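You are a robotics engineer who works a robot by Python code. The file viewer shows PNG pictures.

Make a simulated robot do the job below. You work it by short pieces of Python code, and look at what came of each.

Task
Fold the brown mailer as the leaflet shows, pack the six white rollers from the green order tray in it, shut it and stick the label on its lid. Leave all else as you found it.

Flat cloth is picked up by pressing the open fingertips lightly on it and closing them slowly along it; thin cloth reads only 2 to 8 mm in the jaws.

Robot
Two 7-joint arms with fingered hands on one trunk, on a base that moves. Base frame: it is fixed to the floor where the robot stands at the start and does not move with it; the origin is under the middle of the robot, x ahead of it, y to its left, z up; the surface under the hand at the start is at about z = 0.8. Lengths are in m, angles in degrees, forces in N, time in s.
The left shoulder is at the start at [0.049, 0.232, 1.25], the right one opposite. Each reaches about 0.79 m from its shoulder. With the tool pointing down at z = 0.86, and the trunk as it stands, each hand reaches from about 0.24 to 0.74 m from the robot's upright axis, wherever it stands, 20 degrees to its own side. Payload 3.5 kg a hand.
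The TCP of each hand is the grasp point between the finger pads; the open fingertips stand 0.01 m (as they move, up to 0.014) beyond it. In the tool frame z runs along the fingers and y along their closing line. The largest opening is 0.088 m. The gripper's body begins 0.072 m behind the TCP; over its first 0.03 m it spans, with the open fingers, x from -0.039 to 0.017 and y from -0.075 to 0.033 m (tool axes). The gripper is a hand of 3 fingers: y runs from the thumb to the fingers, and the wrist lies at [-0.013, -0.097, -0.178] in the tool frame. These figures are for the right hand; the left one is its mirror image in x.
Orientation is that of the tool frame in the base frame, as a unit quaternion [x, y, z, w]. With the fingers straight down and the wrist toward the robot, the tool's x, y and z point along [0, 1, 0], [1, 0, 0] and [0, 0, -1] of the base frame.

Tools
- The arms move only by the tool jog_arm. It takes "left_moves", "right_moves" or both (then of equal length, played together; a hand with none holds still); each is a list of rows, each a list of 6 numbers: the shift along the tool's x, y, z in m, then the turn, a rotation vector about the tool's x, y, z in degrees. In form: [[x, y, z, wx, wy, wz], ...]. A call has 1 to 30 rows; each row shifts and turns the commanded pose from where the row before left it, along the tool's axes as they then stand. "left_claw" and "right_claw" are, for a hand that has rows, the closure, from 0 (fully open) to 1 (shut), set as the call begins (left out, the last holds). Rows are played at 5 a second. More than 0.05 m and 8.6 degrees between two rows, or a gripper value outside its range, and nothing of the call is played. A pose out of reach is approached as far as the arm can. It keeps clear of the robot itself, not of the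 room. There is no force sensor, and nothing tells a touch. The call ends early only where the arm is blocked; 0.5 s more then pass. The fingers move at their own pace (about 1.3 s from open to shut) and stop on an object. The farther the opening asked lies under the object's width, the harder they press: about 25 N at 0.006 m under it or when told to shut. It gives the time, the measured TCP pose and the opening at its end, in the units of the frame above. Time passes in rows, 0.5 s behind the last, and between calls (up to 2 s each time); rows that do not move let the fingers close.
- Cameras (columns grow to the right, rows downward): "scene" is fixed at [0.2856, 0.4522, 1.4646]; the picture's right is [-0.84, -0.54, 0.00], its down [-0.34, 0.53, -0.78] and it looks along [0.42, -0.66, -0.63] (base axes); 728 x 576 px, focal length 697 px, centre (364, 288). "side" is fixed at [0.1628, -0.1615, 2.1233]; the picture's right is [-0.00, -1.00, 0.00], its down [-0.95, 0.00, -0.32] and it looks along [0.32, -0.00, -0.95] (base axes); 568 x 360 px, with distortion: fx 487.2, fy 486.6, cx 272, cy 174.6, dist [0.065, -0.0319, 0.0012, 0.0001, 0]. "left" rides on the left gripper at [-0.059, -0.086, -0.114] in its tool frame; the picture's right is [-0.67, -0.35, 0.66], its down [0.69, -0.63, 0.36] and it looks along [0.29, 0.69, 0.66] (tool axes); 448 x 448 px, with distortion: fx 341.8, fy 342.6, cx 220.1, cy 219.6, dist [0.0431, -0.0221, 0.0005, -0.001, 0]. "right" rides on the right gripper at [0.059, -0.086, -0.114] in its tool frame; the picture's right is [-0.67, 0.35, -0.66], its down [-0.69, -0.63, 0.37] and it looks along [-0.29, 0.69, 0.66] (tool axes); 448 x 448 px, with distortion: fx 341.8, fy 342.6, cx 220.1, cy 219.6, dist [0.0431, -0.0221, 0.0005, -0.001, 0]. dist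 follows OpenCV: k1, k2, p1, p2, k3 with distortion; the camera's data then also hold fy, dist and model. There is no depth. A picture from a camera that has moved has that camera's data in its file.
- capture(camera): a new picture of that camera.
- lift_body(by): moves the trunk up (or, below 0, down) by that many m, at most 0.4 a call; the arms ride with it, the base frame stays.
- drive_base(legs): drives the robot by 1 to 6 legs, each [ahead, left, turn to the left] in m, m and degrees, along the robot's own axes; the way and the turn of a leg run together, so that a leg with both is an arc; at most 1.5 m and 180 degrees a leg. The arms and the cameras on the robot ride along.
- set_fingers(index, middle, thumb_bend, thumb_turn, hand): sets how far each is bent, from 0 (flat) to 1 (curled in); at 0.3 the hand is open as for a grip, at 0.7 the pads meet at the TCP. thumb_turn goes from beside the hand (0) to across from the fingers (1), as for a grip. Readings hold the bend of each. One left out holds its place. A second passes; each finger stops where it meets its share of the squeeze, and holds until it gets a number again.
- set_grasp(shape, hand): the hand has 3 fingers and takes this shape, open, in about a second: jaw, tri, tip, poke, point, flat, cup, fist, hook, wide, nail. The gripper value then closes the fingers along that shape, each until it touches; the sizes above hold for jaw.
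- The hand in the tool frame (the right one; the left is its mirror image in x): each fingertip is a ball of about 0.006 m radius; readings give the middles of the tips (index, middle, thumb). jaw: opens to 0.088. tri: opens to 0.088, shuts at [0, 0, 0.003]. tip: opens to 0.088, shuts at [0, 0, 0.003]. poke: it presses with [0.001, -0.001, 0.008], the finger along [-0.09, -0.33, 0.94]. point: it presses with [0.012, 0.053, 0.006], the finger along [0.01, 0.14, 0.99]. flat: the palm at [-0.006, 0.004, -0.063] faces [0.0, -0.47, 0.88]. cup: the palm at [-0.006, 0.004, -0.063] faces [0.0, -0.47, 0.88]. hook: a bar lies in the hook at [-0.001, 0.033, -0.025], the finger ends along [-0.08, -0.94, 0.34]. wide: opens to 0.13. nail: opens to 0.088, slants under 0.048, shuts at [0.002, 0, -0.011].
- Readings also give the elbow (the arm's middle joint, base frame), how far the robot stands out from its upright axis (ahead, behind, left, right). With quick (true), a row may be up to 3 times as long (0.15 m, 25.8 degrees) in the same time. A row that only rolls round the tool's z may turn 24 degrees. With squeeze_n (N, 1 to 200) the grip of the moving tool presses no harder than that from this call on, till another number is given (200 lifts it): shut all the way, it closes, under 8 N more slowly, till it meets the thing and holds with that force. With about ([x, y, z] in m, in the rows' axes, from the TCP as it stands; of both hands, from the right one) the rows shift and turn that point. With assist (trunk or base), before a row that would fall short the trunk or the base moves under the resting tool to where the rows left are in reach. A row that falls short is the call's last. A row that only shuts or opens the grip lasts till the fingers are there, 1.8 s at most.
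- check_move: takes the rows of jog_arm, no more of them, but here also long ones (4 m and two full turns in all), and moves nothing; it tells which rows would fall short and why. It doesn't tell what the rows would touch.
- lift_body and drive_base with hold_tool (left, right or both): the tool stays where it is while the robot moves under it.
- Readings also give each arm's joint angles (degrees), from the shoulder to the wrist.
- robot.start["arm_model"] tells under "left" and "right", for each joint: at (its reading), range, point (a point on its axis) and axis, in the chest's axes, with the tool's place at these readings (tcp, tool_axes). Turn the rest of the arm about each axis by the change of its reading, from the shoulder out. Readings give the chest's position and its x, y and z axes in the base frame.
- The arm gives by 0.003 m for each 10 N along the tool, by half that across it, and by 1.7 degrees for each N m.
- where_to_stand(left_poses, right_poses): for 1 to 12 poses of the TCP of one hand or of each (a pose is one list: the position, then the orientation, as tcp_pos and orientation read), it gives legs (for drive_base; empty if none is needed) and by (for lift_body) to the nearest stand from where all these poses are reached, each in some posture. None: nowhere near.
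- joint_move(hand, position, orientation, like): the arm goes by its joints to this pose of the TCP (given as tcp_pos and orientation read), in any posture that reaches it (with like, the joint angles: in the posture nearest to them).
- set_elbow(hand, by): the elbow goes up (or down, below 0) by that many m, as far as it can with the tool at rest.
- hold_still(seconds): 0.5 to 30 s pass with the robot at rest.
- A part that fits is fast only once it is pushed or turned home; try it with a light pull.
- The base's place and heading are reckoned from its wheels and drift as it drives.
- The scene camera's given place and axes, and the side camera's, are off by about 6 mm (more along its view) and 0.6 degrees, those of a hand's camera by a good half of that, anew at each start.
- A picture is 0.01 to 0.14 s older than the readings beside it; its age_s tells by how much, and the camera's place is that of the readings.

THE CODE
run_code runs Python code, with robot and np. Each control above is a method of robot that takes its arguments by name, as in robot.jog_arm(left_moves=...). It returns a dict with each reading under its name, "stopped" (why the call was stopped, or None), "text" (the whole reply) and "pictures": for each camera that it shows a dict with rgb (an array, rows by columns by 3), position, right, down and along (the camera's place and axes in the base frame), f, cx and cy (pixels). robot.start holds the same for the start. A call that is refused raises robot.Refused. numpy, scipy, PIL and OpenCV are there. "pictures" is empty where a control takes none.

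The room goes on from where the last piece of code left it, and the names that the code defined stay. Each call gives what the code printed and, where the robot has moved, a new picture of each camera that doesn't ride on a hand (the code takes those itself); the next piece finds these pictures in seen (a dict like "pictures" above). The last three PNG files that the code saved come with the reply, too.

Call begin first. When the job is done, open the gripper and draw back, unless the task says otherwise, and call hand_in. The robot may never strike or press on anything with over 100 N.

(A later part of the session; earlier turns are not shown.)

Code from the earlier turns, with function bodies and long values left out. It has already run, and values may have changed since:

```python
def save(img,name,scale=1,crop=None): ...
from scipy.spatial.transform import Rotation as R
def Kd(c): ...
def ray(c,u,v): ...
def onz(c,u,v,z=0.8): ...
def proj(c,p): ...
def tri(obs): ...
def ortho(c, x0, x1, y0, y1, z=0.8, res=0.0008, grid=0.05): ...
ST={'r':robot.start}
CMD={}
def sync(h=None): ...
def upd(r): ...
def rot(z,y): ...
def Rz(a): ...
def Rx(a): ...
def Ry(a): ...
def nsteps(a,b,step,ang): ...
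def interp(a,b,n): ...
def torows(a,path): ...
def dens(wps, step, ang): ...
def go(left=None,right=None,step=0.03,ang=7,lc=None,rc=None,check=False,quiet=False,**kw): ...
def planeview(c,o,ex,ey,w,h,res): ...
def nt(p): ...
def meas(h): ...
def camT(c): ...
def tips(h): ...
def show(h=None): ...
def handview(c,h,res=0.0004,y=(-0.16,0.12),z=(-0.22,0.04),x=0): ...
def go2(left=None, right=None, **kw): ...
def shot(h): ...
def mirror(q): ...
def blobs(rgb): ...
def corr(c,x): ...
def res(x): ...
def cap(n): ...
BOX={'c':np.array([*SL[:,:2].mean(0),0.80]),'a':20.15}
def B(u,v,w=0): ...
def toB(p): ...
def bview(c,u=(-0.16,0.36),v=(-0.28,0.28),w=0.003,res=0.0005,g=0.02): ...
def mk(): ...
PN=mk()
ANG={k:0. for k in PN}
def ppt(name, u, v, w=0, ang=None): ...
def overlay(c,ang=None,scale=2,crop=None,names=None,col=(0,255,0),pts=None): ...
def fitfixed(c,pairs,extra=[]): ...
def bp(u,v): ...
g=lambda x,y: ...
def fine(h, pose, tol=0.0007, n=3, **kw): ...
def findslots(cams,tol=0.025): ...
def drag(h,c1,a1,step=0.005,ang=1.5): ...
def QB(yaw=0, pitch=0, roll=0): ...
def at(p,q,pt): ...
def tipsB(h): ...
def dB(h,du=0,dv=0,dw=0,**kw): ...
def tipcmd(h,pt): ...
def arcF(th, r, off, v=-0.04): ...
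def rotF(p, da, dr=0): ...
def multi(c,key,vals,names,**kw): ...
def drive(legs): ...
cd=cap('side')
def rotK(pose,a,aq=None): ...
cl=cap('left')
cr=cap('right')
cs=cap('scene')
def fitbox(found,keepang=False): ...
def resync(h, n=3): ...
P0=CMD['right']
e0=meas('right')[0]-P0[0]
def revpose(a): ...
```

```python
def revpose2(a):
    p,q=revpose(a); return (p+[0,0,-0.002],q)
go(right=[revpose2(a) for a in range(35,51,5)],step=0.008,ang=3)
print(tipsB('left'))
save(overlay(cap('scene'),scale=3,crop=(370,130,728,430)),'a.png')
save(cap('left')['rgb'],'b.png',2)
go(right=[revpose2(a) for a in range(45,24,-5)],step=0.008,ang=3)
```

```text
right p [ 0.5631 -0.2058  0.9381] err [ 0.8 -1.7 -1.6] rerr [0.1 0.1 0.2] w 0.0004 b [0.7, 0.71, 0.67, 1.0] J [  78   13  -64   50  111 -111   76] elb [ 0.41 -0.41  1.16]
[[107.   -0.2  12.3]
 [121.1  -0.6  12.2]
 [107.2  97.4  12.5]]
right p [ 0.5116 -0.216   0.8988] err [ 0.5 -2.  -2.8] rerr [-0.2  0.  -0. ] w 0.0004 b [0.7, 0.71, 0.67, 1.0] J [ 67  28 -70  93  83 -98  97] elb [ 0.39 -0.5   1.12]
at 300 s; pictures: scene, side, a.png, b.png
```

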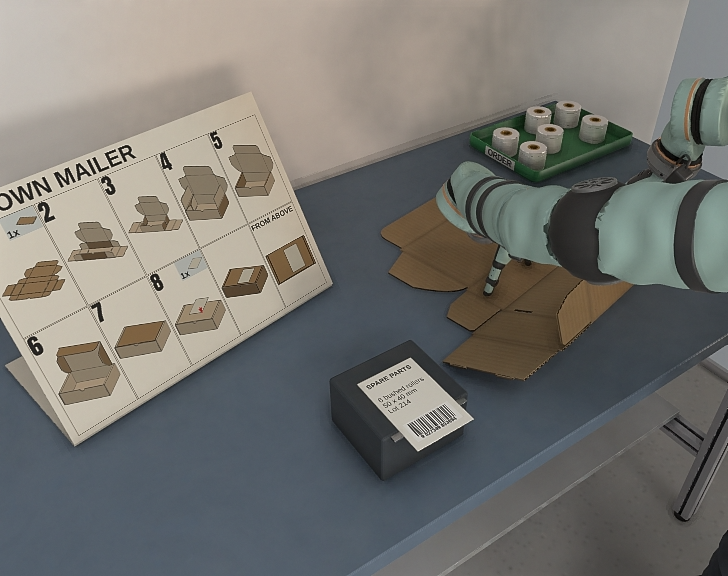

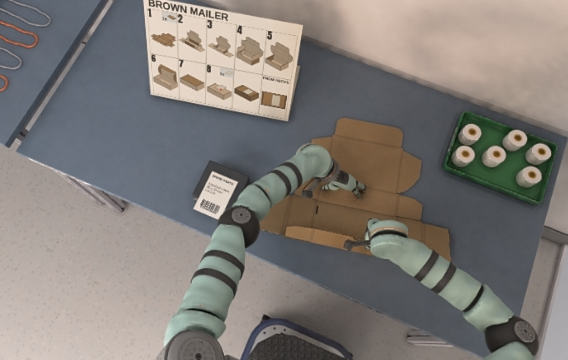

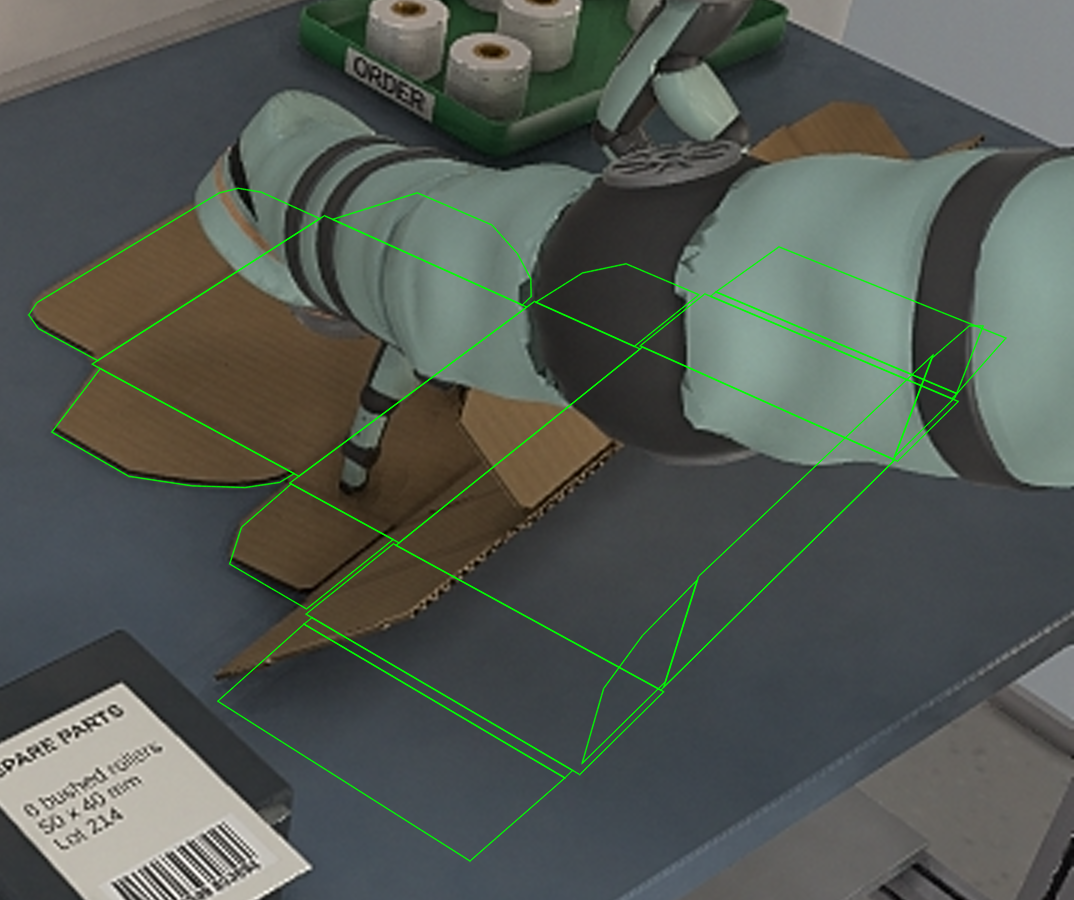

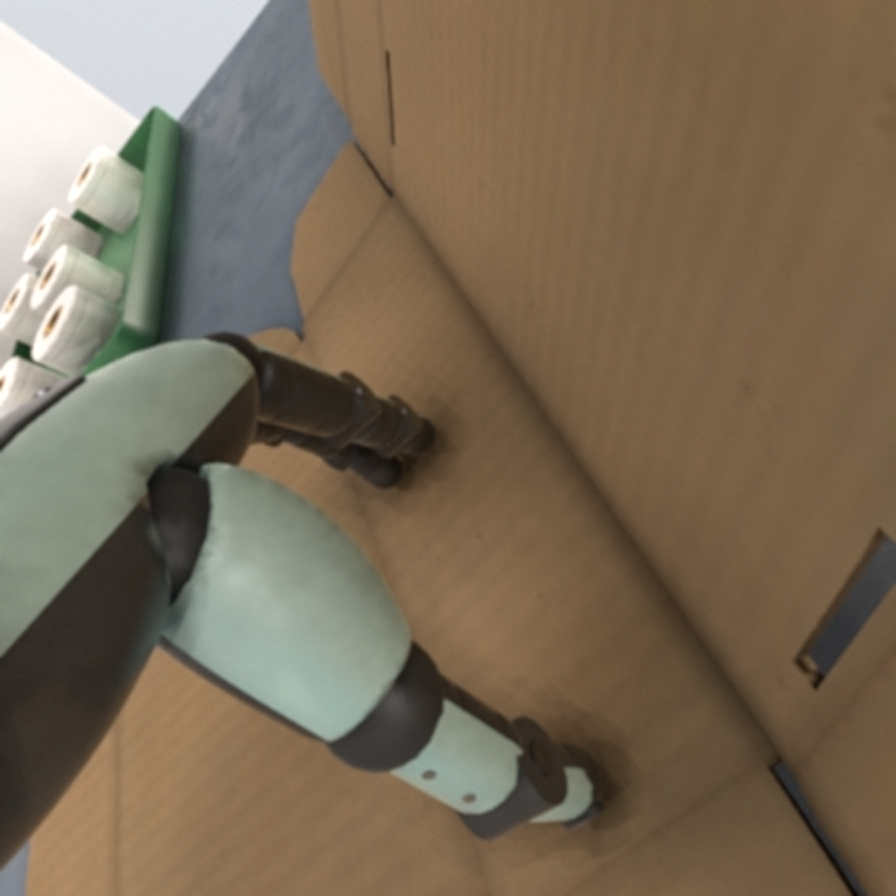

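```python
dB('left',dw=0.015,step=0.004,quiet=True)
go(left=[(B(0.10,0.07,0.10),QB(-85)),(B(0.06,0.16,0.2),QB(-65))],quiet=True)
go(right=[revpose(a) for a in range(20,-1,-5)],step=0.008,ang=3)
cl=cap('left');cr=cap('right');cs=cap('scene')
fitbox(findslots([cl,cr,cs]))
save(np.hstack([multi(cl,'K',[0,10,20,30],['K','lid','dL'],scale=2),multi(cr,'K',[0,10,20,30],['K','lid','dR'],scale=2)]),'a.png')
save(multi(cs,'K',[0,10,20,30],['K','lid','dL'],scale=3,crop=(370,130,728,430)),'b.png')
```

```text
right p [ 0.4813 -0.2212  0.8452] err [ 0.8 -1.2 -1.8] rerr [-0.3  0.2  0.1] w 0.0002 b [0.7, 0.71, 0.67, 1.0] J [ 55  31 -78 108  47 -94 112] elb [ 0.36 -0.53  1.07]
BOX {'c': array([ 0.5442, -0.1778,  0.8   ]), 'a': 9.960832642534596} 6 [[0.9, 0.3], [-0.3, -1.3], [-0.1, -0.4], [0.9, 0.4], [-1.7, -0.3], [0.3, 1.2]]
at 306 s; pictures: scene, side, a.png, b.png
```

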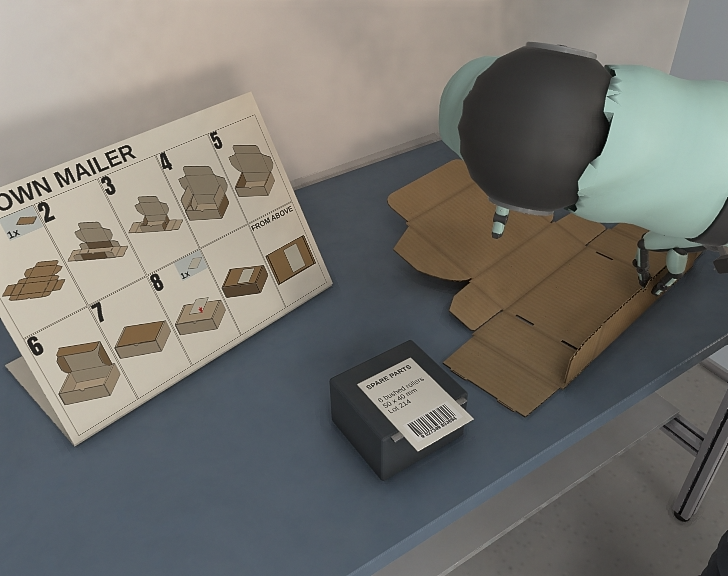

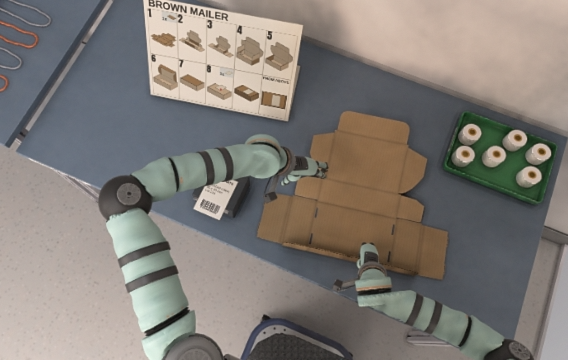

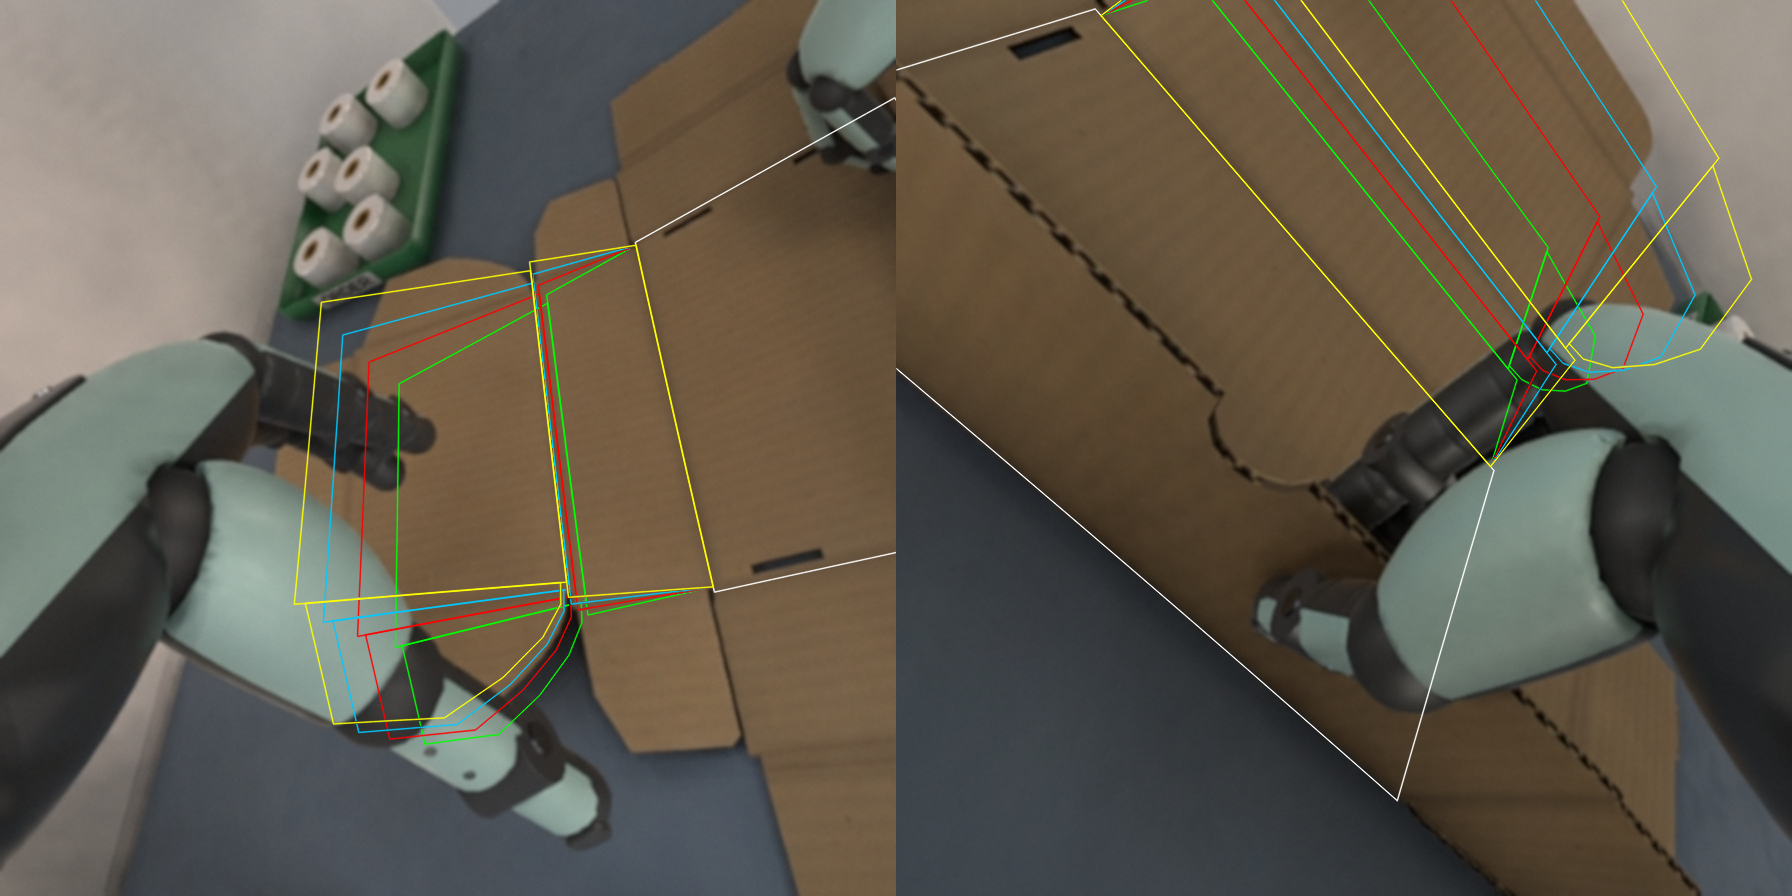

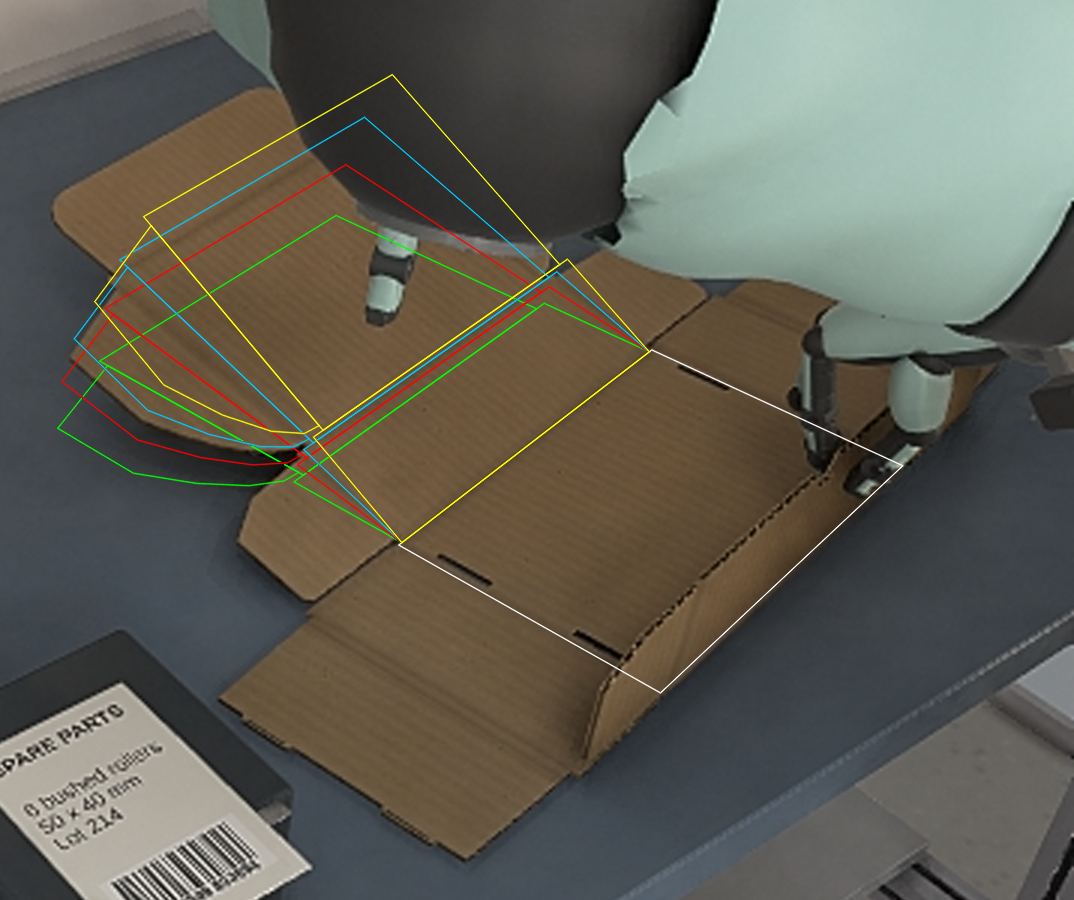

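```python
ANG['K']=17;ANG['lid']=-2
go(left=[(B(0.025,0.06,0.12),QB(-68)),(B(0.02,0.056,0.03),QB(-68))],quiet=True)
resync('left')
go(left=(B(0.02,0.05,0.018),QB(-68)),step=0.008,quiet=True)
go(left=(B(0.02,0.05,0.0085),QB(-68)),step=0.003); print(tipsB('left'))
go(right=[CMD['right']]*4,rc=0.55,quiet=True)
dB('right',dw=0.05,step=0.012,quiet=True)
go(right=(B(-0.06,-0.25,0.14),QB(40)),quiet=True)
from shapely.geometry import Polygon
```

```text
left p [ 0.5571 -0.1254  0.8109] err [ 1.8 -0.3  2.4] rerr [-0.3 -0.8 -0.2] w 0.0871 b [0.3, 0.3, 0.3, 0.97] J [  75   42 -103   85   75  -18   18] elb [0.38 0.15 1.17]
[[35.8  1.4 10. ]
 [47.5  6.5  8.9]
 [ 2.9 94.9  8.7]]
Traceback (most recent call last):
  File "code47", line 10, in <module>
    from shapely.geometry import Polygon
ModuleNotFoundError: No module named 'shapely'
at 317 s; pictures: scene, side
```

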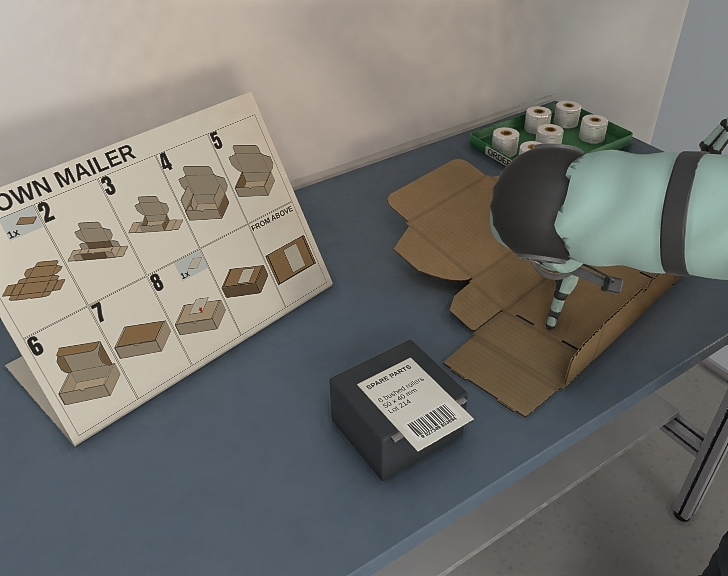

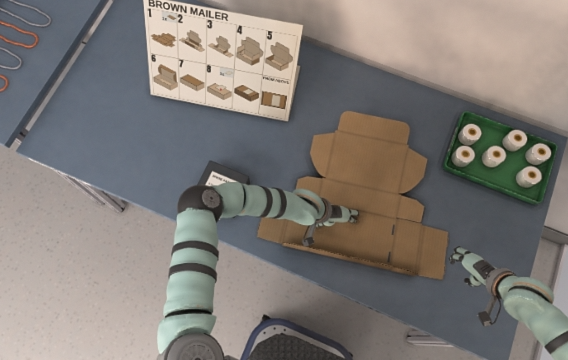

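```python
def chain(a,b,L,out,r0,r1,n=9):
    a=np.array(a,float);b=np.array(b,float);d=np.linalg.norm(b-a);e=(b-a)/d
    o=np.array(out,float);o-=e*(o@e);o/=np.linalg.norm(o)
    ph=1e-3
    if d<L:
        from scipy.optimize import brentq
        ph=brentq(lambda p:np.sin(p)/p-d/L,1e-4,np.pi-1e-3)
    Rr=d/2/np.sin(ph);c=(a+b)/2-o*Rr*np.cos(ph)
    return [(*(c+Rr*(np.cos(t)*o+np.sin(t)*e)),r0+(r1-r0)*i/(n-1)) for i,t in enumerate(np.linspace(-ph,ph,n))]
def handsph(h,ft=None):
    ft=np.array(ST['r'][h+'_fingertips'] if ft is None else ft,float).copy()
    if h=='left': ft[:,0]*=-1
    S_=[];N=[]
    def add(L,n): S_.extend(L);N.extend([n]*len(L))
    add(chain((0.012,0.022,-0.066),ft[0],0.077,(0,1,0.6) if ft[0][1]<0.06 else (0,1,-1),0.007,0.0062),'index')
    add(chain((-0.009,0.028,-0.067),ft[1],0.083,(0,1,0.6) if ft[1][1]<0.06 else (0,1,-1),0.007,0.0062),'middle')
    tb=np.array([0.008,-0.025,-0.082]); T_=chain(tb,ft[2],0.090,(0.5,-1,0.5),0.012,0.0064,11); add(T_,'thumb')
    for s in np.linspace(0,1,6):
        for x in (-0.012,0.008): add([(x,-0.0455+s*0.068,-0.097+s*0.027,0.015-0.006*s)],'palm')
    ax=np.array([0,0.7,0.71]);e2=np.array([0,0.71,-0.7])
    for t in np.linspace(0,2*np.pi,10)[:-1]:
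        add([(*(np.array([-0.013,-0.0555,-0.123])+0.026*(np.cos(t)*np.array([1,0,0])+np.sin(t)*e2)),0.014)],'flange')
    add([(-0.013,-0.08,-0.155,0.04),(-0.013,-0.097,-0.178,0.05)],'wrist')
    add([(0.061,-0.092,-0.12,0.018),(0.045,-0.082,-0.125,0.01),(0.03,-0.072,-0.127,0.01)],'cam')
    S_=np.array(S_)
    if h=='left': S_[:,0]*=-1
    return S_,np.array(N)
def paneldist(pts,name,ang=None):
    # pts in box frame (m): distance to the panel's mid plane polygon
    o=ppt(name,0,0,0,ang);eu=(ppt(name,1000,0,0,ang)-o);ev=(ppt(name,0,1000,0,ang)-o);ew=np.cross(eu,ev)
    d=pts-o;q=np.stack([d@eu,d@ev],1);w=d@ew
    poly=np.array(PN[name][2])*1e-3;dm=np.full(len(pts),9.);sg=[]
    for i in range(len(poly)):
        a=poly[i];b=poly[(i+1)%len(poly)];t=np.clip((q-a)@(b-a)/((b-a)@(b-a)),0,1)
        dm=np.minimum(dm,np.linalg.norm(q-a-t[:,None]*(b-a),axis=1)); sg.append((b-a)[0]*(q-a)[:,1]-(b-a)[1]*(q-a)[:,0])
    sg=np.array(sg);ins=(sg>=0).all(0)|(sg<=0).all(0);dm[ins]=0
    return np.hypot(dm,w)-0.0013
def clear(h,pose,ang=None,ft=None,n=5,skip=(),sph=None):
    S_,N=sph or handsph(h,ft);W=pose[0]+pose[1].apply(S_[:,:3]);pb=Rz(-BOX['a']).apply(W-BOX['c']);out=[]
    for name in PN:
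        if name in skip: continue
        d=paneldist(pb,name,ang)-S_[:,3];k=np.argmin(d);out.append((round(d[k]*1000,1),name,str(N[k])))
    d=pb[:,2]-S_[:,3];k=np.argmin(d);out.append((round(d[k]*1000,1),'table',str(N[k])))
    lo=np.array([0.47,0.13,0.8]);hi=np.array([0.60,0.26,0.89])
    d=np.linalg.norm(W-np.clip(W,lo,hi),axis=1)-S_[:,3];k=np.argmin(d);out.append((round(d[k]*1000,1),'disp',str(N[k])))
    lo=np.array([0.815,-0.63,0.8]);hi=np.array([1.02,-0.345,0.86])
    d=np.linalg.norm(W-np.clip(W,lo,hi),axis=1)-S_[:,3];k=np.argmin(d);out.append((round(d[k]*1000,1),'tray',str(N[k])))
    return [(float(a),b,c) for a,b,c in sorted(out)[:n]]
r=upd(robot.set_grasp(shape='flat',hand='right')); r=upd(robot.hold_still(seconds=1)); print(r['right_fingertips'],r['right_bend'])
FT=np.array(r['right_fingertips'])
cl=cap('left');cs=cap('scene');fitbox(findslots([cl,cs]))
def Kpt(th,r,v,off=-0.0075):
    t=np.radians(th); return B(0.0715+r*np.cos(t)-off*np.sin(t),v,0.0015+r*np.sin(t)+off*np.cos(t))
for th,rr,yaw,pit,rol in [(17,0.085,110,28,0),(17,0.085,100,30,20),(17,0.085,100,30,-20),(17,0.1,100,30,0),(35,0.075,110,25,0),(55,0.065,110,20,0),(75,0.06,105,10,0),(90,0.06,100,0,0),(130,0.06,95,0,0)]:
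    ps=at(Kpt(th,rr,-0.085),QB(yaw,pit,rol),FT[0]); print(th,yaw,pit,rol,clear('right',ps,{'K':th}))
print([clear('left',CMD['left'],{'K':k},n=3,skip=('floor',)) for k in (80,90,100)])
```

```text
[[0.0107, 0.0814, -0.0211], [-0.0087, 0.0888, -0.0167], [0.0336, 0.0481, -0.0393]] [0.0, 0.0, 0.7, 0.0]
BOX {'c': array([ 0.5452, -0.1781,  0.8   ]), 'a': 10.147880820777571} 4 [[0.5, -0.0], [-0.6, 0.2], [0.9, 0.4], [-0.8, -0.6]]
17 110 28 0 [(-38.4, 'tray', 'wrist'), (-9.4, 'dR', 'palm'), (-7.2, 'lid', 'index'), (5.8, 'eKR', 'thumb'), (6.3, 'table', 'thumb')]
17 100 30 20 [(-50.0, 'tray', 'wrist'), (-12.0, 'table', 'flange'), (-8.0, 'dR', 'index'), (-6.3, 'lid', 'index'), (7.0, 'eKR', 'thumb')]
17 100 30 -20 [(-19.9, 'table', 'cam'), (-7.6, 'lid', 'middle'), (-6.5, 'dR', 'index'), (1.8, 'eKR', 'thumb'), (1.9, 'tray', 'wrist')]
17 100 30 0 [(-40.0, 'tray', 'wrist'), (-7.3, 'dR', 'palm'), (-6.8, 'lid', 'middle'), (4.5, 'table', 'cam'), (12.7, 'eKR', 'thumb')]
35 110 25 0 [(-13.9, 'tray', 'flange'), (-7.7, 'dR', 'index'), (-6.0, 'lid', 'index'), (-2.5, 'eKR', 'thumb'), (3.8, 'K', 'index')]
55 110 20 0 [(-5.3, 'eKR', 'thumb'), (-3.5, 'dR', 'index'), (-3.0, 'lid', 'index'), (0.0, 'K', 'index'), (15.9, 'tray', 'flange')]
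75 105 10 0 [(-1.1, 'dR', 'index'), (-1.1, 'lid', 'index'), (-0.5, 'K', 'index'), (-0.1, 'eKR', 'thumb'), (48.3, 'table', 'middle')]
90 100 0 0 [(-1.6, 'dR', 'thumb'), (-0.0, 'K', 'index'), (0.5, 'lid', 'index'), (8.7, 'eKR', 'thumb'), (50.9, 'table', 'middle')]
130 95 0 0 [(-4.5, 'dR', 'thumb'), (0.0, 'K', 'index'), (2.4, 'lid', 'index'), (14.5, 'eKR', 'thumb'), (38.9, 'floor', 'middle')]
[[(-0.4, 'table', 'middle'), (8.5, 'oL', 'thumb'), (19.0, 'K', 'middle')], [(-0.4, 'table', 'middle'), (8.5, 'oL', 'thumb'), (15.4, 'K', 'middle')], [(-3.4, 'dL', 'wrist'), (-0.4, 'table', 'middle'), (0.7, 'lid', 'flange')]]
at 319 s; pictures: scene, side
```

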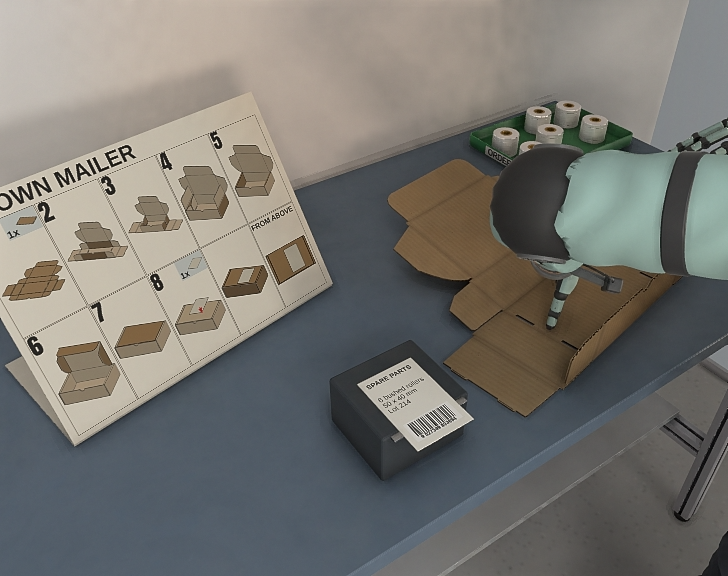

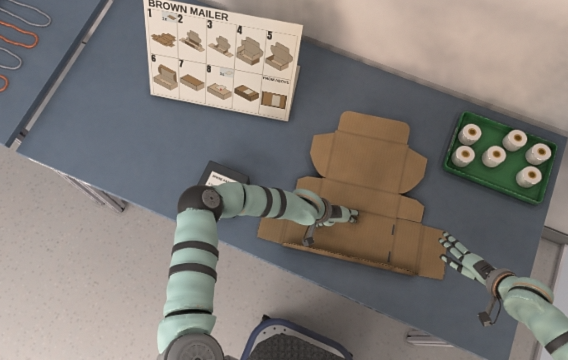

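```python
def thumbtool(h):
    r=upd(robot.set_grasp(shape='nail',hand=h))
    go(**{h:[CMD[h]]*5,h[0]+'c':0.5},quiet=True)
    r=upd(robot.set_fingers(index=1.0,middle=1.0,hand=h)); r=upd(robot.hold_still(seconds=1.5)); print(r[h+'_fingertips'],r[h+'_bend'])
    return np.array(r[h+'_fingertips'][2])
TH=thumbtool('right')
def thumbsph(h):
    S_,N=handsph(h); k=N!='thumb'; S_=S_[k];N=N[k]
    t=np.array(ST['r'][h+'_fingertips'][2]); sx=1 if h=='right' else -1
    pts=[t,t+[0,-0.018,-0.0065],np.array([0.004*sx,-0.039,-0.046]),np.array([0.007*sx,-0.03,-0.07])];rs=[0.0064,0.007,0.009,0.013];L=[]
    for i in range(3):
        for s in np.linspace(0,1,5): L.append((*(pts[i]+(pts[i+1]-pts[i])*s),rs[i]+(rs[i+1]-rs[i])*s))
    return np.vstack([S_,L]),np.r_[N,['tip']+['distal']*4+['thumb']*10]
SP=thumbsph('right')
def Kq(a): return Rz(BOX['a'])*Ry(-a)*Rz(-BOX['a'])
def stageA(th,yaw,pit,follow,r=0.096,v=-0.126,off=-0.0078):
    return at(Kpt(th,r,v,off),Kq(follow)*QB(yaw,pit),TH)
keep=SP[1]!='tip'; SP2=(SP[0][keep],SP[1][keep])
for yaw in (50,65,80):
  for pit in (13,20):
    print(yaw,pit)
    for th,fo in ((17,17),(45,40),(75,65),(88,75)):
        print('   ',th,clear('right',stageA(th,yaw,pit,fo),{'K':th,'lid':0},sph=SP2,n=5))
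```

```text
[[0.0052, -0.005, -0.0377], [-0.0082, -0.0062, -0.0484], [0.0016, -0.0296, -0.0105]] [0.92, 1.0, 0.38, 1.0]
50 13
    17 [(-1.5, 'dR', 'thumb'), (10.1, 'lid', 'index'), (11.5, 'eKR', 'thumb'), (13.7, 'table', 'distal'), (25.6, 'K', 'thumb')]
    45 [(-2.3, 'dR', 'distal'), (8.2, 'lid', 'index'), (12.5, 'eKR', 'thumb'), (25.7, 'K', 'distal'), (49.5, 'oR', 'cam')]
    75 [(-3.0, 'dR', 'distal'), (6.2, 'lid', 'index'), (12.9, 'eKR', 'distal'), (16.6, 'eFR', 'wrist'), (19.6, 'oR', 'cam')]
    88 [(-3.5, 'dR', 'distal'), (-3.3, 'eFR', 'wrist'), (3.4, 'oR', 'cam'), (4.8, 'lid', 'middle'), (6.2, 'table', 'cam')]
50 20
    17 [(-0.8, 'dR', 'thumb'), (10.7, 'eKR', 'thumb'), (11.5, 'table', 'distal'), (14.2, 'lid', 'index'), (25.8, 'K', 'thumb')]
    45 [(-1.2, 'dR', 'thumb'), (11.5, 'eKR', 'thumb'), (12.5, 'lid', 'index'), (25.8, 'K', 'distal'), (36.6, 'oR', 'cam')]
    75 [(-1.5, 'dR', 'thumb'), (8.7, 'oR', 'cam'), (10.6, 'lid', 'index'), (11.5, 'table', 'cam'), (12.3, 'eKR', 'thumb')]
    88 [(-6.1, 'oR', 'cam'), (-3.3, 'table', 'cam'), (-1.8, 'dR', 'distal'), (2.0, 'eFR', 'wrist'), (4.3, 'sR', 'cam')]
65 13
    17 [(-2.0, 'dR', 'thumb'), (10.1, 'lid', 'index'), (14.9, 'table', 'distal'), (15.6, 'eKR', 'thumb'), (27.1, 'K', 'distal')]
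    45 [(-2.3, 'dR', 'thumb'), (9.0, 'lid', 'index'), (16.6, 'eKR', 'thumb'), (27.1, 'K', 'distal'), (53.5, 'table', 'distal')]
    75 [(-2.7, 'dR', 'distal'), (7.7, 'lid', 'index'), (17.3, 'eKR', 'distal'), (27.1, 'K', 'distal'), (29.1, 'oR', 'cam')]
    88 [(-3.0, 'dR', 'distal'), (6.5, 'lid', 'middle'), (13.5, 'oR', 'cam'), (13.6, 'sR', 'cam'), (14.6, 'iR', 'cam')]
65 20
    17 [(-1.3, 'dR', 'thumb'), (12.7, 'table', 'distal'), (14.2, 'lid', 'index'), (15.0, 'eKR', 'thumb'), (27.2, 'K', 'distal')]
    45 [(-1.7, 'dR', 'thumb'), (13.2, 'lid', 'index'), (15.8, 'eKR', 'thumb'), (27.2, 'K', 'distal'), (44.8, 'iR', 'cam')]
    75 [(-2.1, 'dR', 'thumb'), (11.9, 'lid', 'index'), (16.6, 'eKR', 'thumb'), (20.3, 'iR', 'cam'), (20.3, 'sR', 'cam')]
    88 [(-2.4, 'dR', 'thumb'), (6.3, 'iR', 'cam'), (6.3, 'sR', 'cam'), (7.2, 'oR', 'cam'), (9.1, 'table', 'cam')]
80 13
    17 [(-3.6, 'dR', 'thumb'), (10.1, 'lid', 'index'), (15.9, 'table', 'distal'), (20.3, 'eKR', 'thumb'), (28.2, 'K', 'distal')]
    45 [(-4.0, 'dR', 'thumb'), (9.8, 'lid', 'index'), (21.2, 'eKR', 'thumb'), (28.3, 'K', 'distal'), (56.5, 'table', 'distal')]
    75 [(-4.4, 'dR', 'thumb'), (9.2, 'lid', 'index'), (22.1, 'eKR', 'thumb'), (28.3, 'K', 'distal'), (44.1, 'iR', 'cam')]
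    88 [(-4.6, 'dR', 'thumb'), (8.5, 'lid', 'middle'), (22.2, 'eKR', 'distal'), (28.3, 'K', 'distal'), (29.5, 'iR', 'cam')]
80 20
    17 [(-3.1, 'dR', 'thumb'), (14.1, 'table', 'distal'), (14.2, 'lid', 'index'), (19.9, 'eKR', 'thumb'), (28.4, 'K', 'distal')]
    45 [(-3.6, 'dR', 'thumb'), (13.9, 'lid', 'index'), (20.8, 'eKR', 'thumb'), (28.4, 'K', 'distal'), (54.7, 'table', 'distal')]
    75 [(-4.0, 'dR', 'thumb'), (13.4, 'lid', 'index'), (21.5, 'eKR', 'thumb'), (28.3, 'K', 'distal'), (37.7, 'iR', 'cam')]
    88 [(-4.3, 'dR', 'thumb'), (12.5, 'lid', 'middle'), (21.9, 'eKR', 'thumb'), (24.9, 'iR', 'cam'), (27.7, 'table', 'cam')]
at 325 s; pictures: scene, side
```

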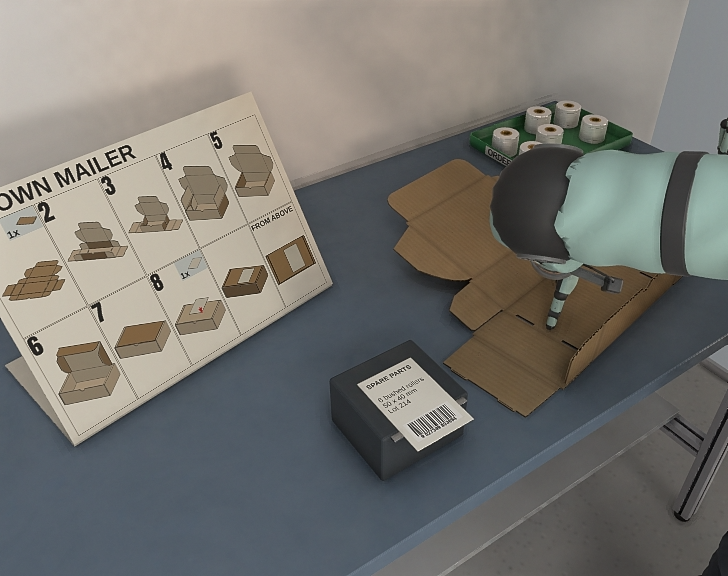

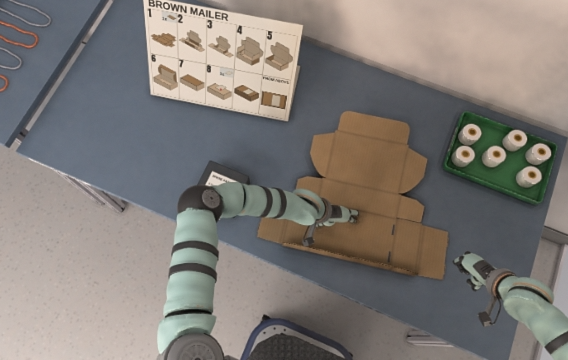

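```python
def sA(th,**k):
    return stageA(th,70,16,0.8*th+2,**{'r':0.094,'v':-0.129,**k})
pre=sA(17,r=0.085,v=-0.155,off=-0.011)
hi=(pre[0]+[0,0,0.06],pre[1])
print(clear('right',pre,sph=SP), [clear('right',sA(t),{'K':t,'lid':0},sph=SP2,n=4) for t in (17,50,85)])
go(right=[hi,pre,sA(17),sA(40),sA(65),sA(85)],check=True)
go(right=[hi],quiet=True); resync('right')
go(right=[(pre[0]+[0,0,0.03],pre[1])],step=0.01)
cr=cap('right'); save(overlay(cr,scale=2,pts=np.vstack([tips('right'),Kpt(17,0.094,-0.129,0)])),'a.png')
```

```text
[(8.3, 'table', 'distal'), (9.4, 'dR', 'index'), (13.9, 'eKR', 'thumb'), (15.6, 'lid', 'index'), (26.4, 'K', 'index')] [[(-0.9, 'dR', 'distal'), (11.7, 'lid', 'index'), (14.0, 'table', 'distal'), (15.4, 'eKR', 'thumb')], [(-1.2, 'dR', 'distal'), (10.5, 'lid', 'index'), (16.5, 'eKR', 'thumb'), (27.9, 'K', 'distal')], [(-1.6, 'dR', 'distal'), (8.2, 'lid', 'middle'), (17.2, 'eKR', 'distal'), (22.4, 'iR', 'cam')]]
right hand would fall short: row 3, 4, 5, 6 (row 3: the arm is stretched; short by 0.027 m and 4.0 degrees; another posture of the arm reaches the last pose; with assist the robot looks for a place from which the rows are in reach)
right fingertips at the last pose, as now bent (base frame): [[0.464, -0.502, 0.906], [0.458, -0.508, 0.919], [0.49, -0.523, 0.893]]
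right p [ 0.7169 -0.2851  0.8792] err [-16.2 -12.6  31.9] rerr [-0.9  2.  -2.6] w 0.0295 b [1.0, 1.0, 0.38, 1.0] J [ 68  15 -41  13 136 -67 -88] elb [ 0.4  -0.44  1.12]
at 330 s; pictures: scene, side, a.png
```

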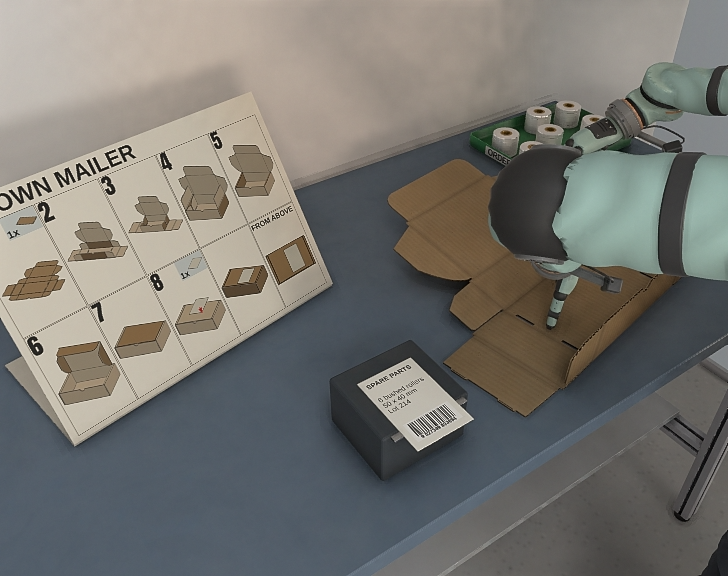

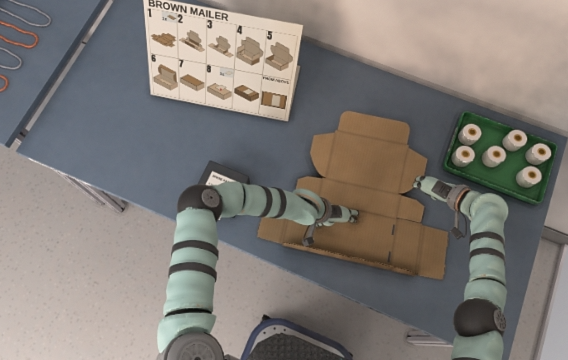

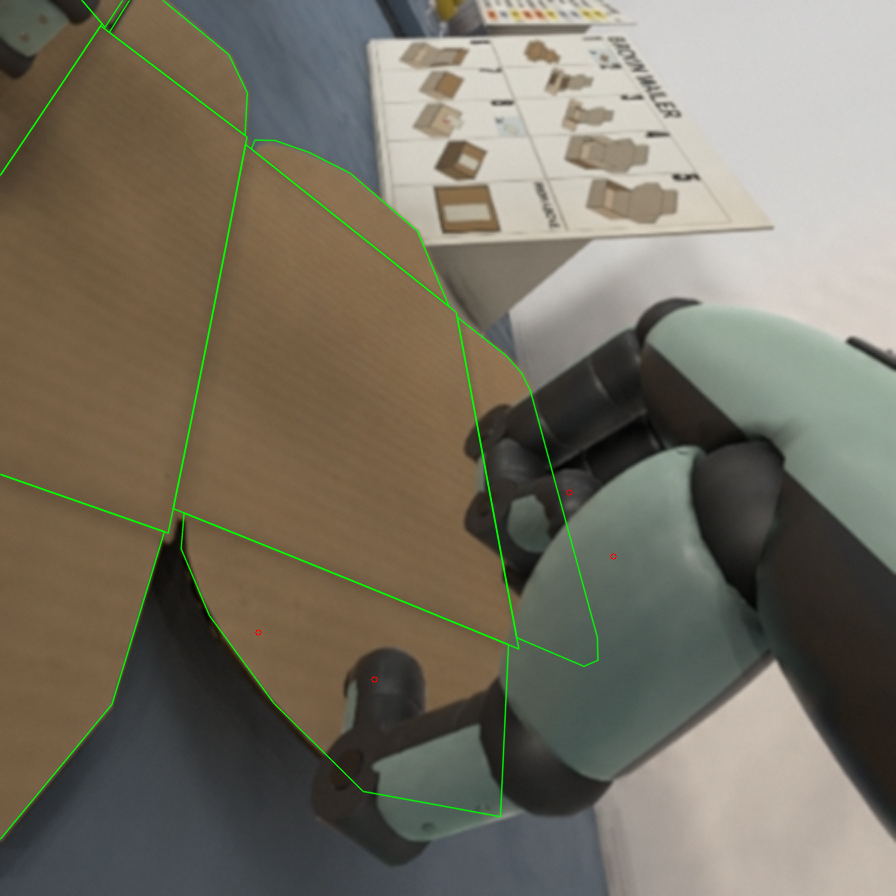

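```python
print(ST['r']['text'])
def go(left=None,right=None,step=0.03,ang=7,lc=None,rc=None,check=False,quiet=False,pre=True,**kw):
    wps={}
    for h,w in (('left',left),('right',right)):
        if w is not None: wps[h]=w if isinstance(w,list) else [w]
    paths=dens(wps,step,ang); N=len(next(iter(paths.values())))
    if check or pre:
        n=max(1,int(np.ceil(N/30))); idx=sorted(set(list(range(n-1,N,n))+[N-1]))[-30:]
        r=robot.check_move(**{h+'_moves':torows(CMD[h],[paths[h][i] for i in idx]) for h in paths})
        ok='every row is in reach' in r['text']
        if check: print(len(idx),'rows:',r['text'].split('\n')[0]); return ok
        if not ok: raise RuntimeError('%d rows: '%len(idx)+r['text'])
    for i in range(0,N,30):
        a={h+'_moves':torows(CMD[h],paths[h][i:i+30]) for h in paths}
        if i==0:
            if lc is not None: a['left_claw']=lc
            if rc is not None: a['right_claw']=rc
        r=upd(robot.jog_arm(**a,**kw))
        for h in paths: CMD[h]=paths[h][i:i+30][-1]
        if r.get('stopped') or 'short' in r['text'] or not r['text'].startswith('t:'):
            print(r['text'].split('t:')[0][:600]); show()
            if r.get('stopped') or 'short' in r['text']:
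                for h in paths: sync(h)
                raise RuntimeError('stopped')
    if not quiet:
        for h in paths: show(h)
    return r
sync('right')
go(right=(CMD['right'][0]+[-0.04,-0.02,0.06],None))
dB('left',dw=0.015,step=0.004)
r=upd(robot.lift_body(by=-0.10,hold_tool='both')); print(r['text']); sync()
```

```text
t: 330.2
left_tcp_pos: [0.4636, -0.3339, 0.811]
left_orientation: [0.997, 0.074, 0.005, 0.007]
left_grip_width: 0.0818
left_shape: jaw
left_bend: [0.3, 0.3, 0.36, 0.97]
left_fingertips: [[-0.0047, 0.0497, 0.0015], [0.0086, 0.0499, 0.0023], [0.0001, -0.0509, 0.0011]]
left_joint angles: [74.6, 41.7, -103.3, 85.1, 75.2, -17.4, 17.7]
left_elbow: [0.4103, -0.01, 1.1656]
right_tcp_pos: [0.5485, -0.5426, 0.8792]
right_orientation: [0.282, 0.937, 0.131, 0.158]
right_grip_width: 0.0295
right_shape: fingers
right_bend: [1.0, 1.0, 0.38, 1.0]
right_fingertips: [[0.0056, -0.005, -0.0497], [-0.0082, -0.0062, -0.0484], [0.0016, -0.0296, -0.0105]]
right_joint angles: [68.3, 15.3, -40.7, 13.1, 135.7, -67.0, -88.4]
right_elbow: [0.1971, -0.5631, 1.1181]
right hand out of reach, approached as far as the arm can: row 1 (row 1: the arm is stretched; short by 0.008 m and 1.0 degrees)
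right joints allow a turn about the tool's z of: [0.0, 0.0]
trunk travel left (down, up): [-0.299, 0.156]
robot x, y, heading: [-0.0192, -0.2159, -22.6]
stands out: [0.665, 0.252, 0.433, 0.311]
chest position: [-0.0267, -0.2148, 1.224]
chest axes: [[0.9215, -0.3824, -0.0683], [0.3833, 0.9236, -0.0003], [0.0632, -0.0259, 0.9977]]
right p [ 0.6771 -0.3041  0.9365] err [ 0.1  1.  -2.7] rerr [0.1 0.2 0.2] w 0.0295 b [1.0, 1.0, 0.38, 1.0] J [ 59  38 -52  62 129 -53 -64] elb [ 0.37 -0.57  1.11]
left p [ 0.5558 -0.1255  0.8217] err [ 0.6 -0.4 -1.8] rerr [ 0.2 -0.  -0.4] w 0.0819 b [0.3, 0.3, 0.36, 0.97] J [  76   43 -103   87   76  -19   19] elb [0.38 0.15 1.18]
t: 338.9
left_tcp_pos: [0.4625, -0.3312, 0.8218]
left_orientation: [0.997, 0.075, 0.002, -0.001]
left_grip_width: 0.0819
left_shape: jaw
left_bend: [0.3, 0.3, 0.36, 0.97]
left_fingertips: [[-0.0047, 0.0497, 0.0015], [0.0086, 0.0499, 0.0023], [0.0001, -0.0509, 0.0011]]
left_joint angles: [89.4, 56.8, -97.5, 108.3, 75.0, -32.5, 33.2]
left_elbow: [0.4472, 0.023, 1.1327]
right_tcp_pos: [0.5041, -0.5463, 0.937]
right_orientation: [0.281, 0.937, 0.131, 0.157]
right_grip_width: 0.0295
right_shape: fingers
right_bend: [1.0, 1.0, 0.38, 1.0]
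right_fingertips: [[0.0056, -0.005, -0.0497], [-0.0082, -0.0062, -0.0484], [0.0016, -0.0296, -0.0105]]
right_joint angles: [70.4, 54.1, -53.9, 83.4, 126.1, -50.6, -44.6]
right_elbow: [0.1173, -0.7184, 1.0687]
trunk travel left (down, up): [-0.199, 0.256]
robot x, y, heading: [-0.0193, -0.2159, -22.6]
stands out: [0.625, 0.252, 0.471, 0.484]
chest position: [0.0037, -0.2268, 1.1217]
chest axes: [[0.9097, -0.3775, -0.1732], [0.3833, 0.9236, 0.0002], [0.1599, -0.0666, 0.9849]]
at 339 s; pictures: scene, side
```

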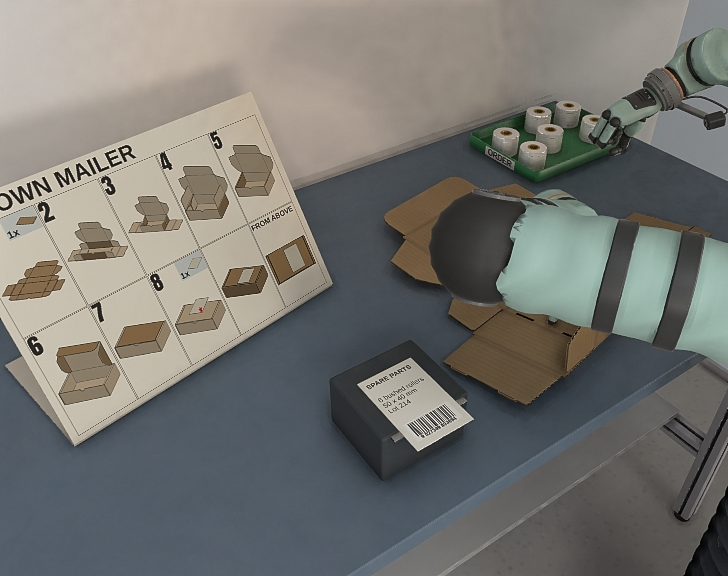

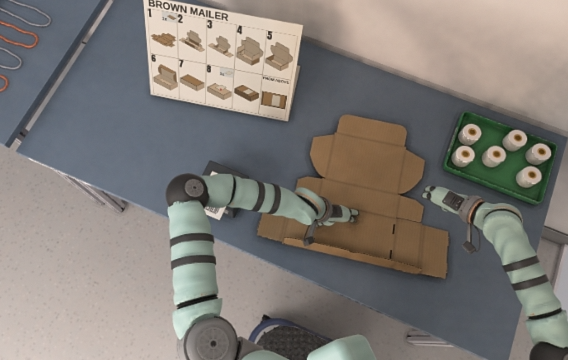

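```python
def go(left=None,right=None,step=0.03,ang=7,lc=None,rc=None,check=False,quiet=False,pre=True,**kw):
    wps={}
    for h,w in (('left',left),('right',right)):
        if w is not None: wps[h]=w if isinstance(w,list) else [w]
    paths=dens(wps,step,ang); N=len(next(iter(paths.values())))
    if check or pre:
        n=max(1,int(np.ceil(N/30))); idx=sorted(set(list(range(n-1,N,n))+[N-1]))[-30:]
        r=robot.check_move(**{h+'_moves':torows(CMD[h],[paths[h][i] for i in idx]) for h in paths})
        ok='every row is in reach' in r['text'] and 'short' not in r['text']
        if check: print(len(idx),'rows:',r['text'].split('\n')[0]); return ok
        if not ok: raise RuntimeError('%d rows: '%len(idx)+r['text'])
    for i in range(0,N,30):
        a={h+'_moves':torows(CMD[h],paths[h][i:i+30]) for h in paths}
        if i==0:
            if lc is not None: a['left_claw']=lc
            if rc is not None: a['right_claw']=rc
        r=upd(robot.jog_arm(**a,**kw))
        for h in paths: CMD[h]=paths[h][i:i+30][-1]
        odd=[l for l in r['text'].split('\n') if not l.startswith(('t:','left_','right_','trunk travel','robot x','stands out','chest ','left joints allow','right joints allow'))]
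        if odd: print('NOTE',odd)
        if r.get('stopped') or 'short' in r['text']:
            show()
            for h in paths: sync(h)
            raise RuntimeError('stopped')
    if not quiet:
        for h in paths: show(h)
    return r
go(left=(B(0.02,0.05,0.008),QB(-68)),step=0.003); print(tipsB('left'))
cl=cap('left');cs=cap('scene');fitbox(findslots([cl,cs]))
pre=sA(17,r=0.085,v=-0.155,off=-0.011);hi=(pre[0]+[0,0,0.06],pre[1])
go(right=[hi,pre,sA(17),sA(40),sA(65),sA(85)],check=True)
```

```text
left p [ 0.5544 -0.1249  0.8109] err [-1.7  0.4  2.9] rerr [-0.9 -0.5  0.1] w 0.0817 b [0.3, 0.3, 0.36, 0.97] J [ 87  56 -97 108  72 -31  34] elb [0.4  0.2  1.12]
[[32.8  2.9 10.3]
 [45.2  7.7  9.5]
 [-0.7 97.9  8.9]]
BOX {'c': array([ 0.5467, -0.1796,  0.8   ]), 'a': 10.08549677740877} 3 [[-0.2, 0.9], [-0.5, 1.0], [0.7, -1.9]]
15 rows: every row is in reach
at 344 s; pictures: scene, side
```

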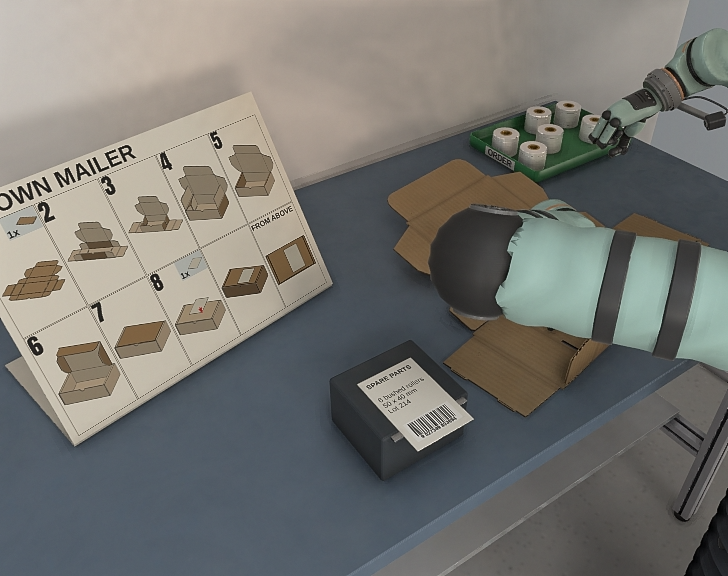

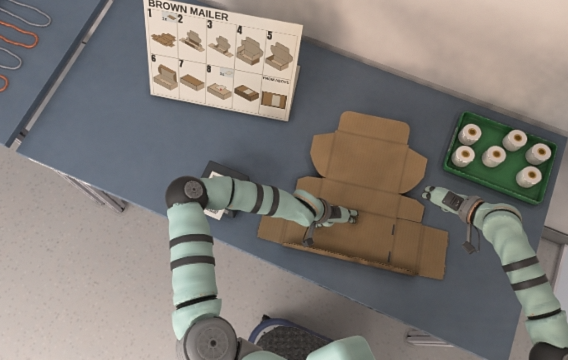

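```python
go(right=[hi],quiet=True); resync('right')
go(right=[pre],step=0.008); print(tipsB('right'))
im1=overlay(cap('right'),scale=2,pts=tips('right'))
go(right=[sA(17,off=-0.011)],step=0.005); print(tipsB('right'))
im2=overlay(cap('right'),scale=2,pts=tips('right'))
save(np.hstack([im1,im2]),'a.png')
go(right=[sA(t) for t in (20,25,30,35)],step=0.006,ang=3)
save(overlay(cap('right'),{'K':35},scale=2,pts=tips('right')),'b.png')
```

```text
right p [ 0.7352 -0.2745  0.819 ] err [ 0.7 -0.1  1.7] rerr [-0.3  0.1 -0. ] w 0.0295 b [1.0, 1.0, 0.38, 1.0] J [ 68  31 -48  47 132 -58 -73] elb [ 0.42 -0.52  1.  ]
[[ 145.4 -141.6   60.7]
 [ 158.1 -147.1   62.6]
 [ 156.7 -155.3   17.8]]
right p [ 0.7392 -0.2502  0.8212] err [ 0.8 -2.9  1.3] rerr [-0.3  0.1 -0. ] w 0.0295 b [1.0, 1.0, 0.38, 1.0] J [ 70  27 -48  44 130 -56 -72] elb [ 0.42 -0.5   1.  ]
[[ 153.7 -118.4   62.9]
 [ 166.3 -123.9   64.8]
 [ 166.2 -132.2   21.7]]
right p [ 0.7275 -0.2485  0.8558] err [1.3 0.9 2.3] rerr [-0.1  0.1 -0.1] w 0.03 b [1.0, 1.0, 0.38, 1.0] J [ 63  36 -48  66 122 -41 -78] elb [ 0.4  -0.55  0.99]
at 356 s; pictures: scene, side, a.png, b.png
```

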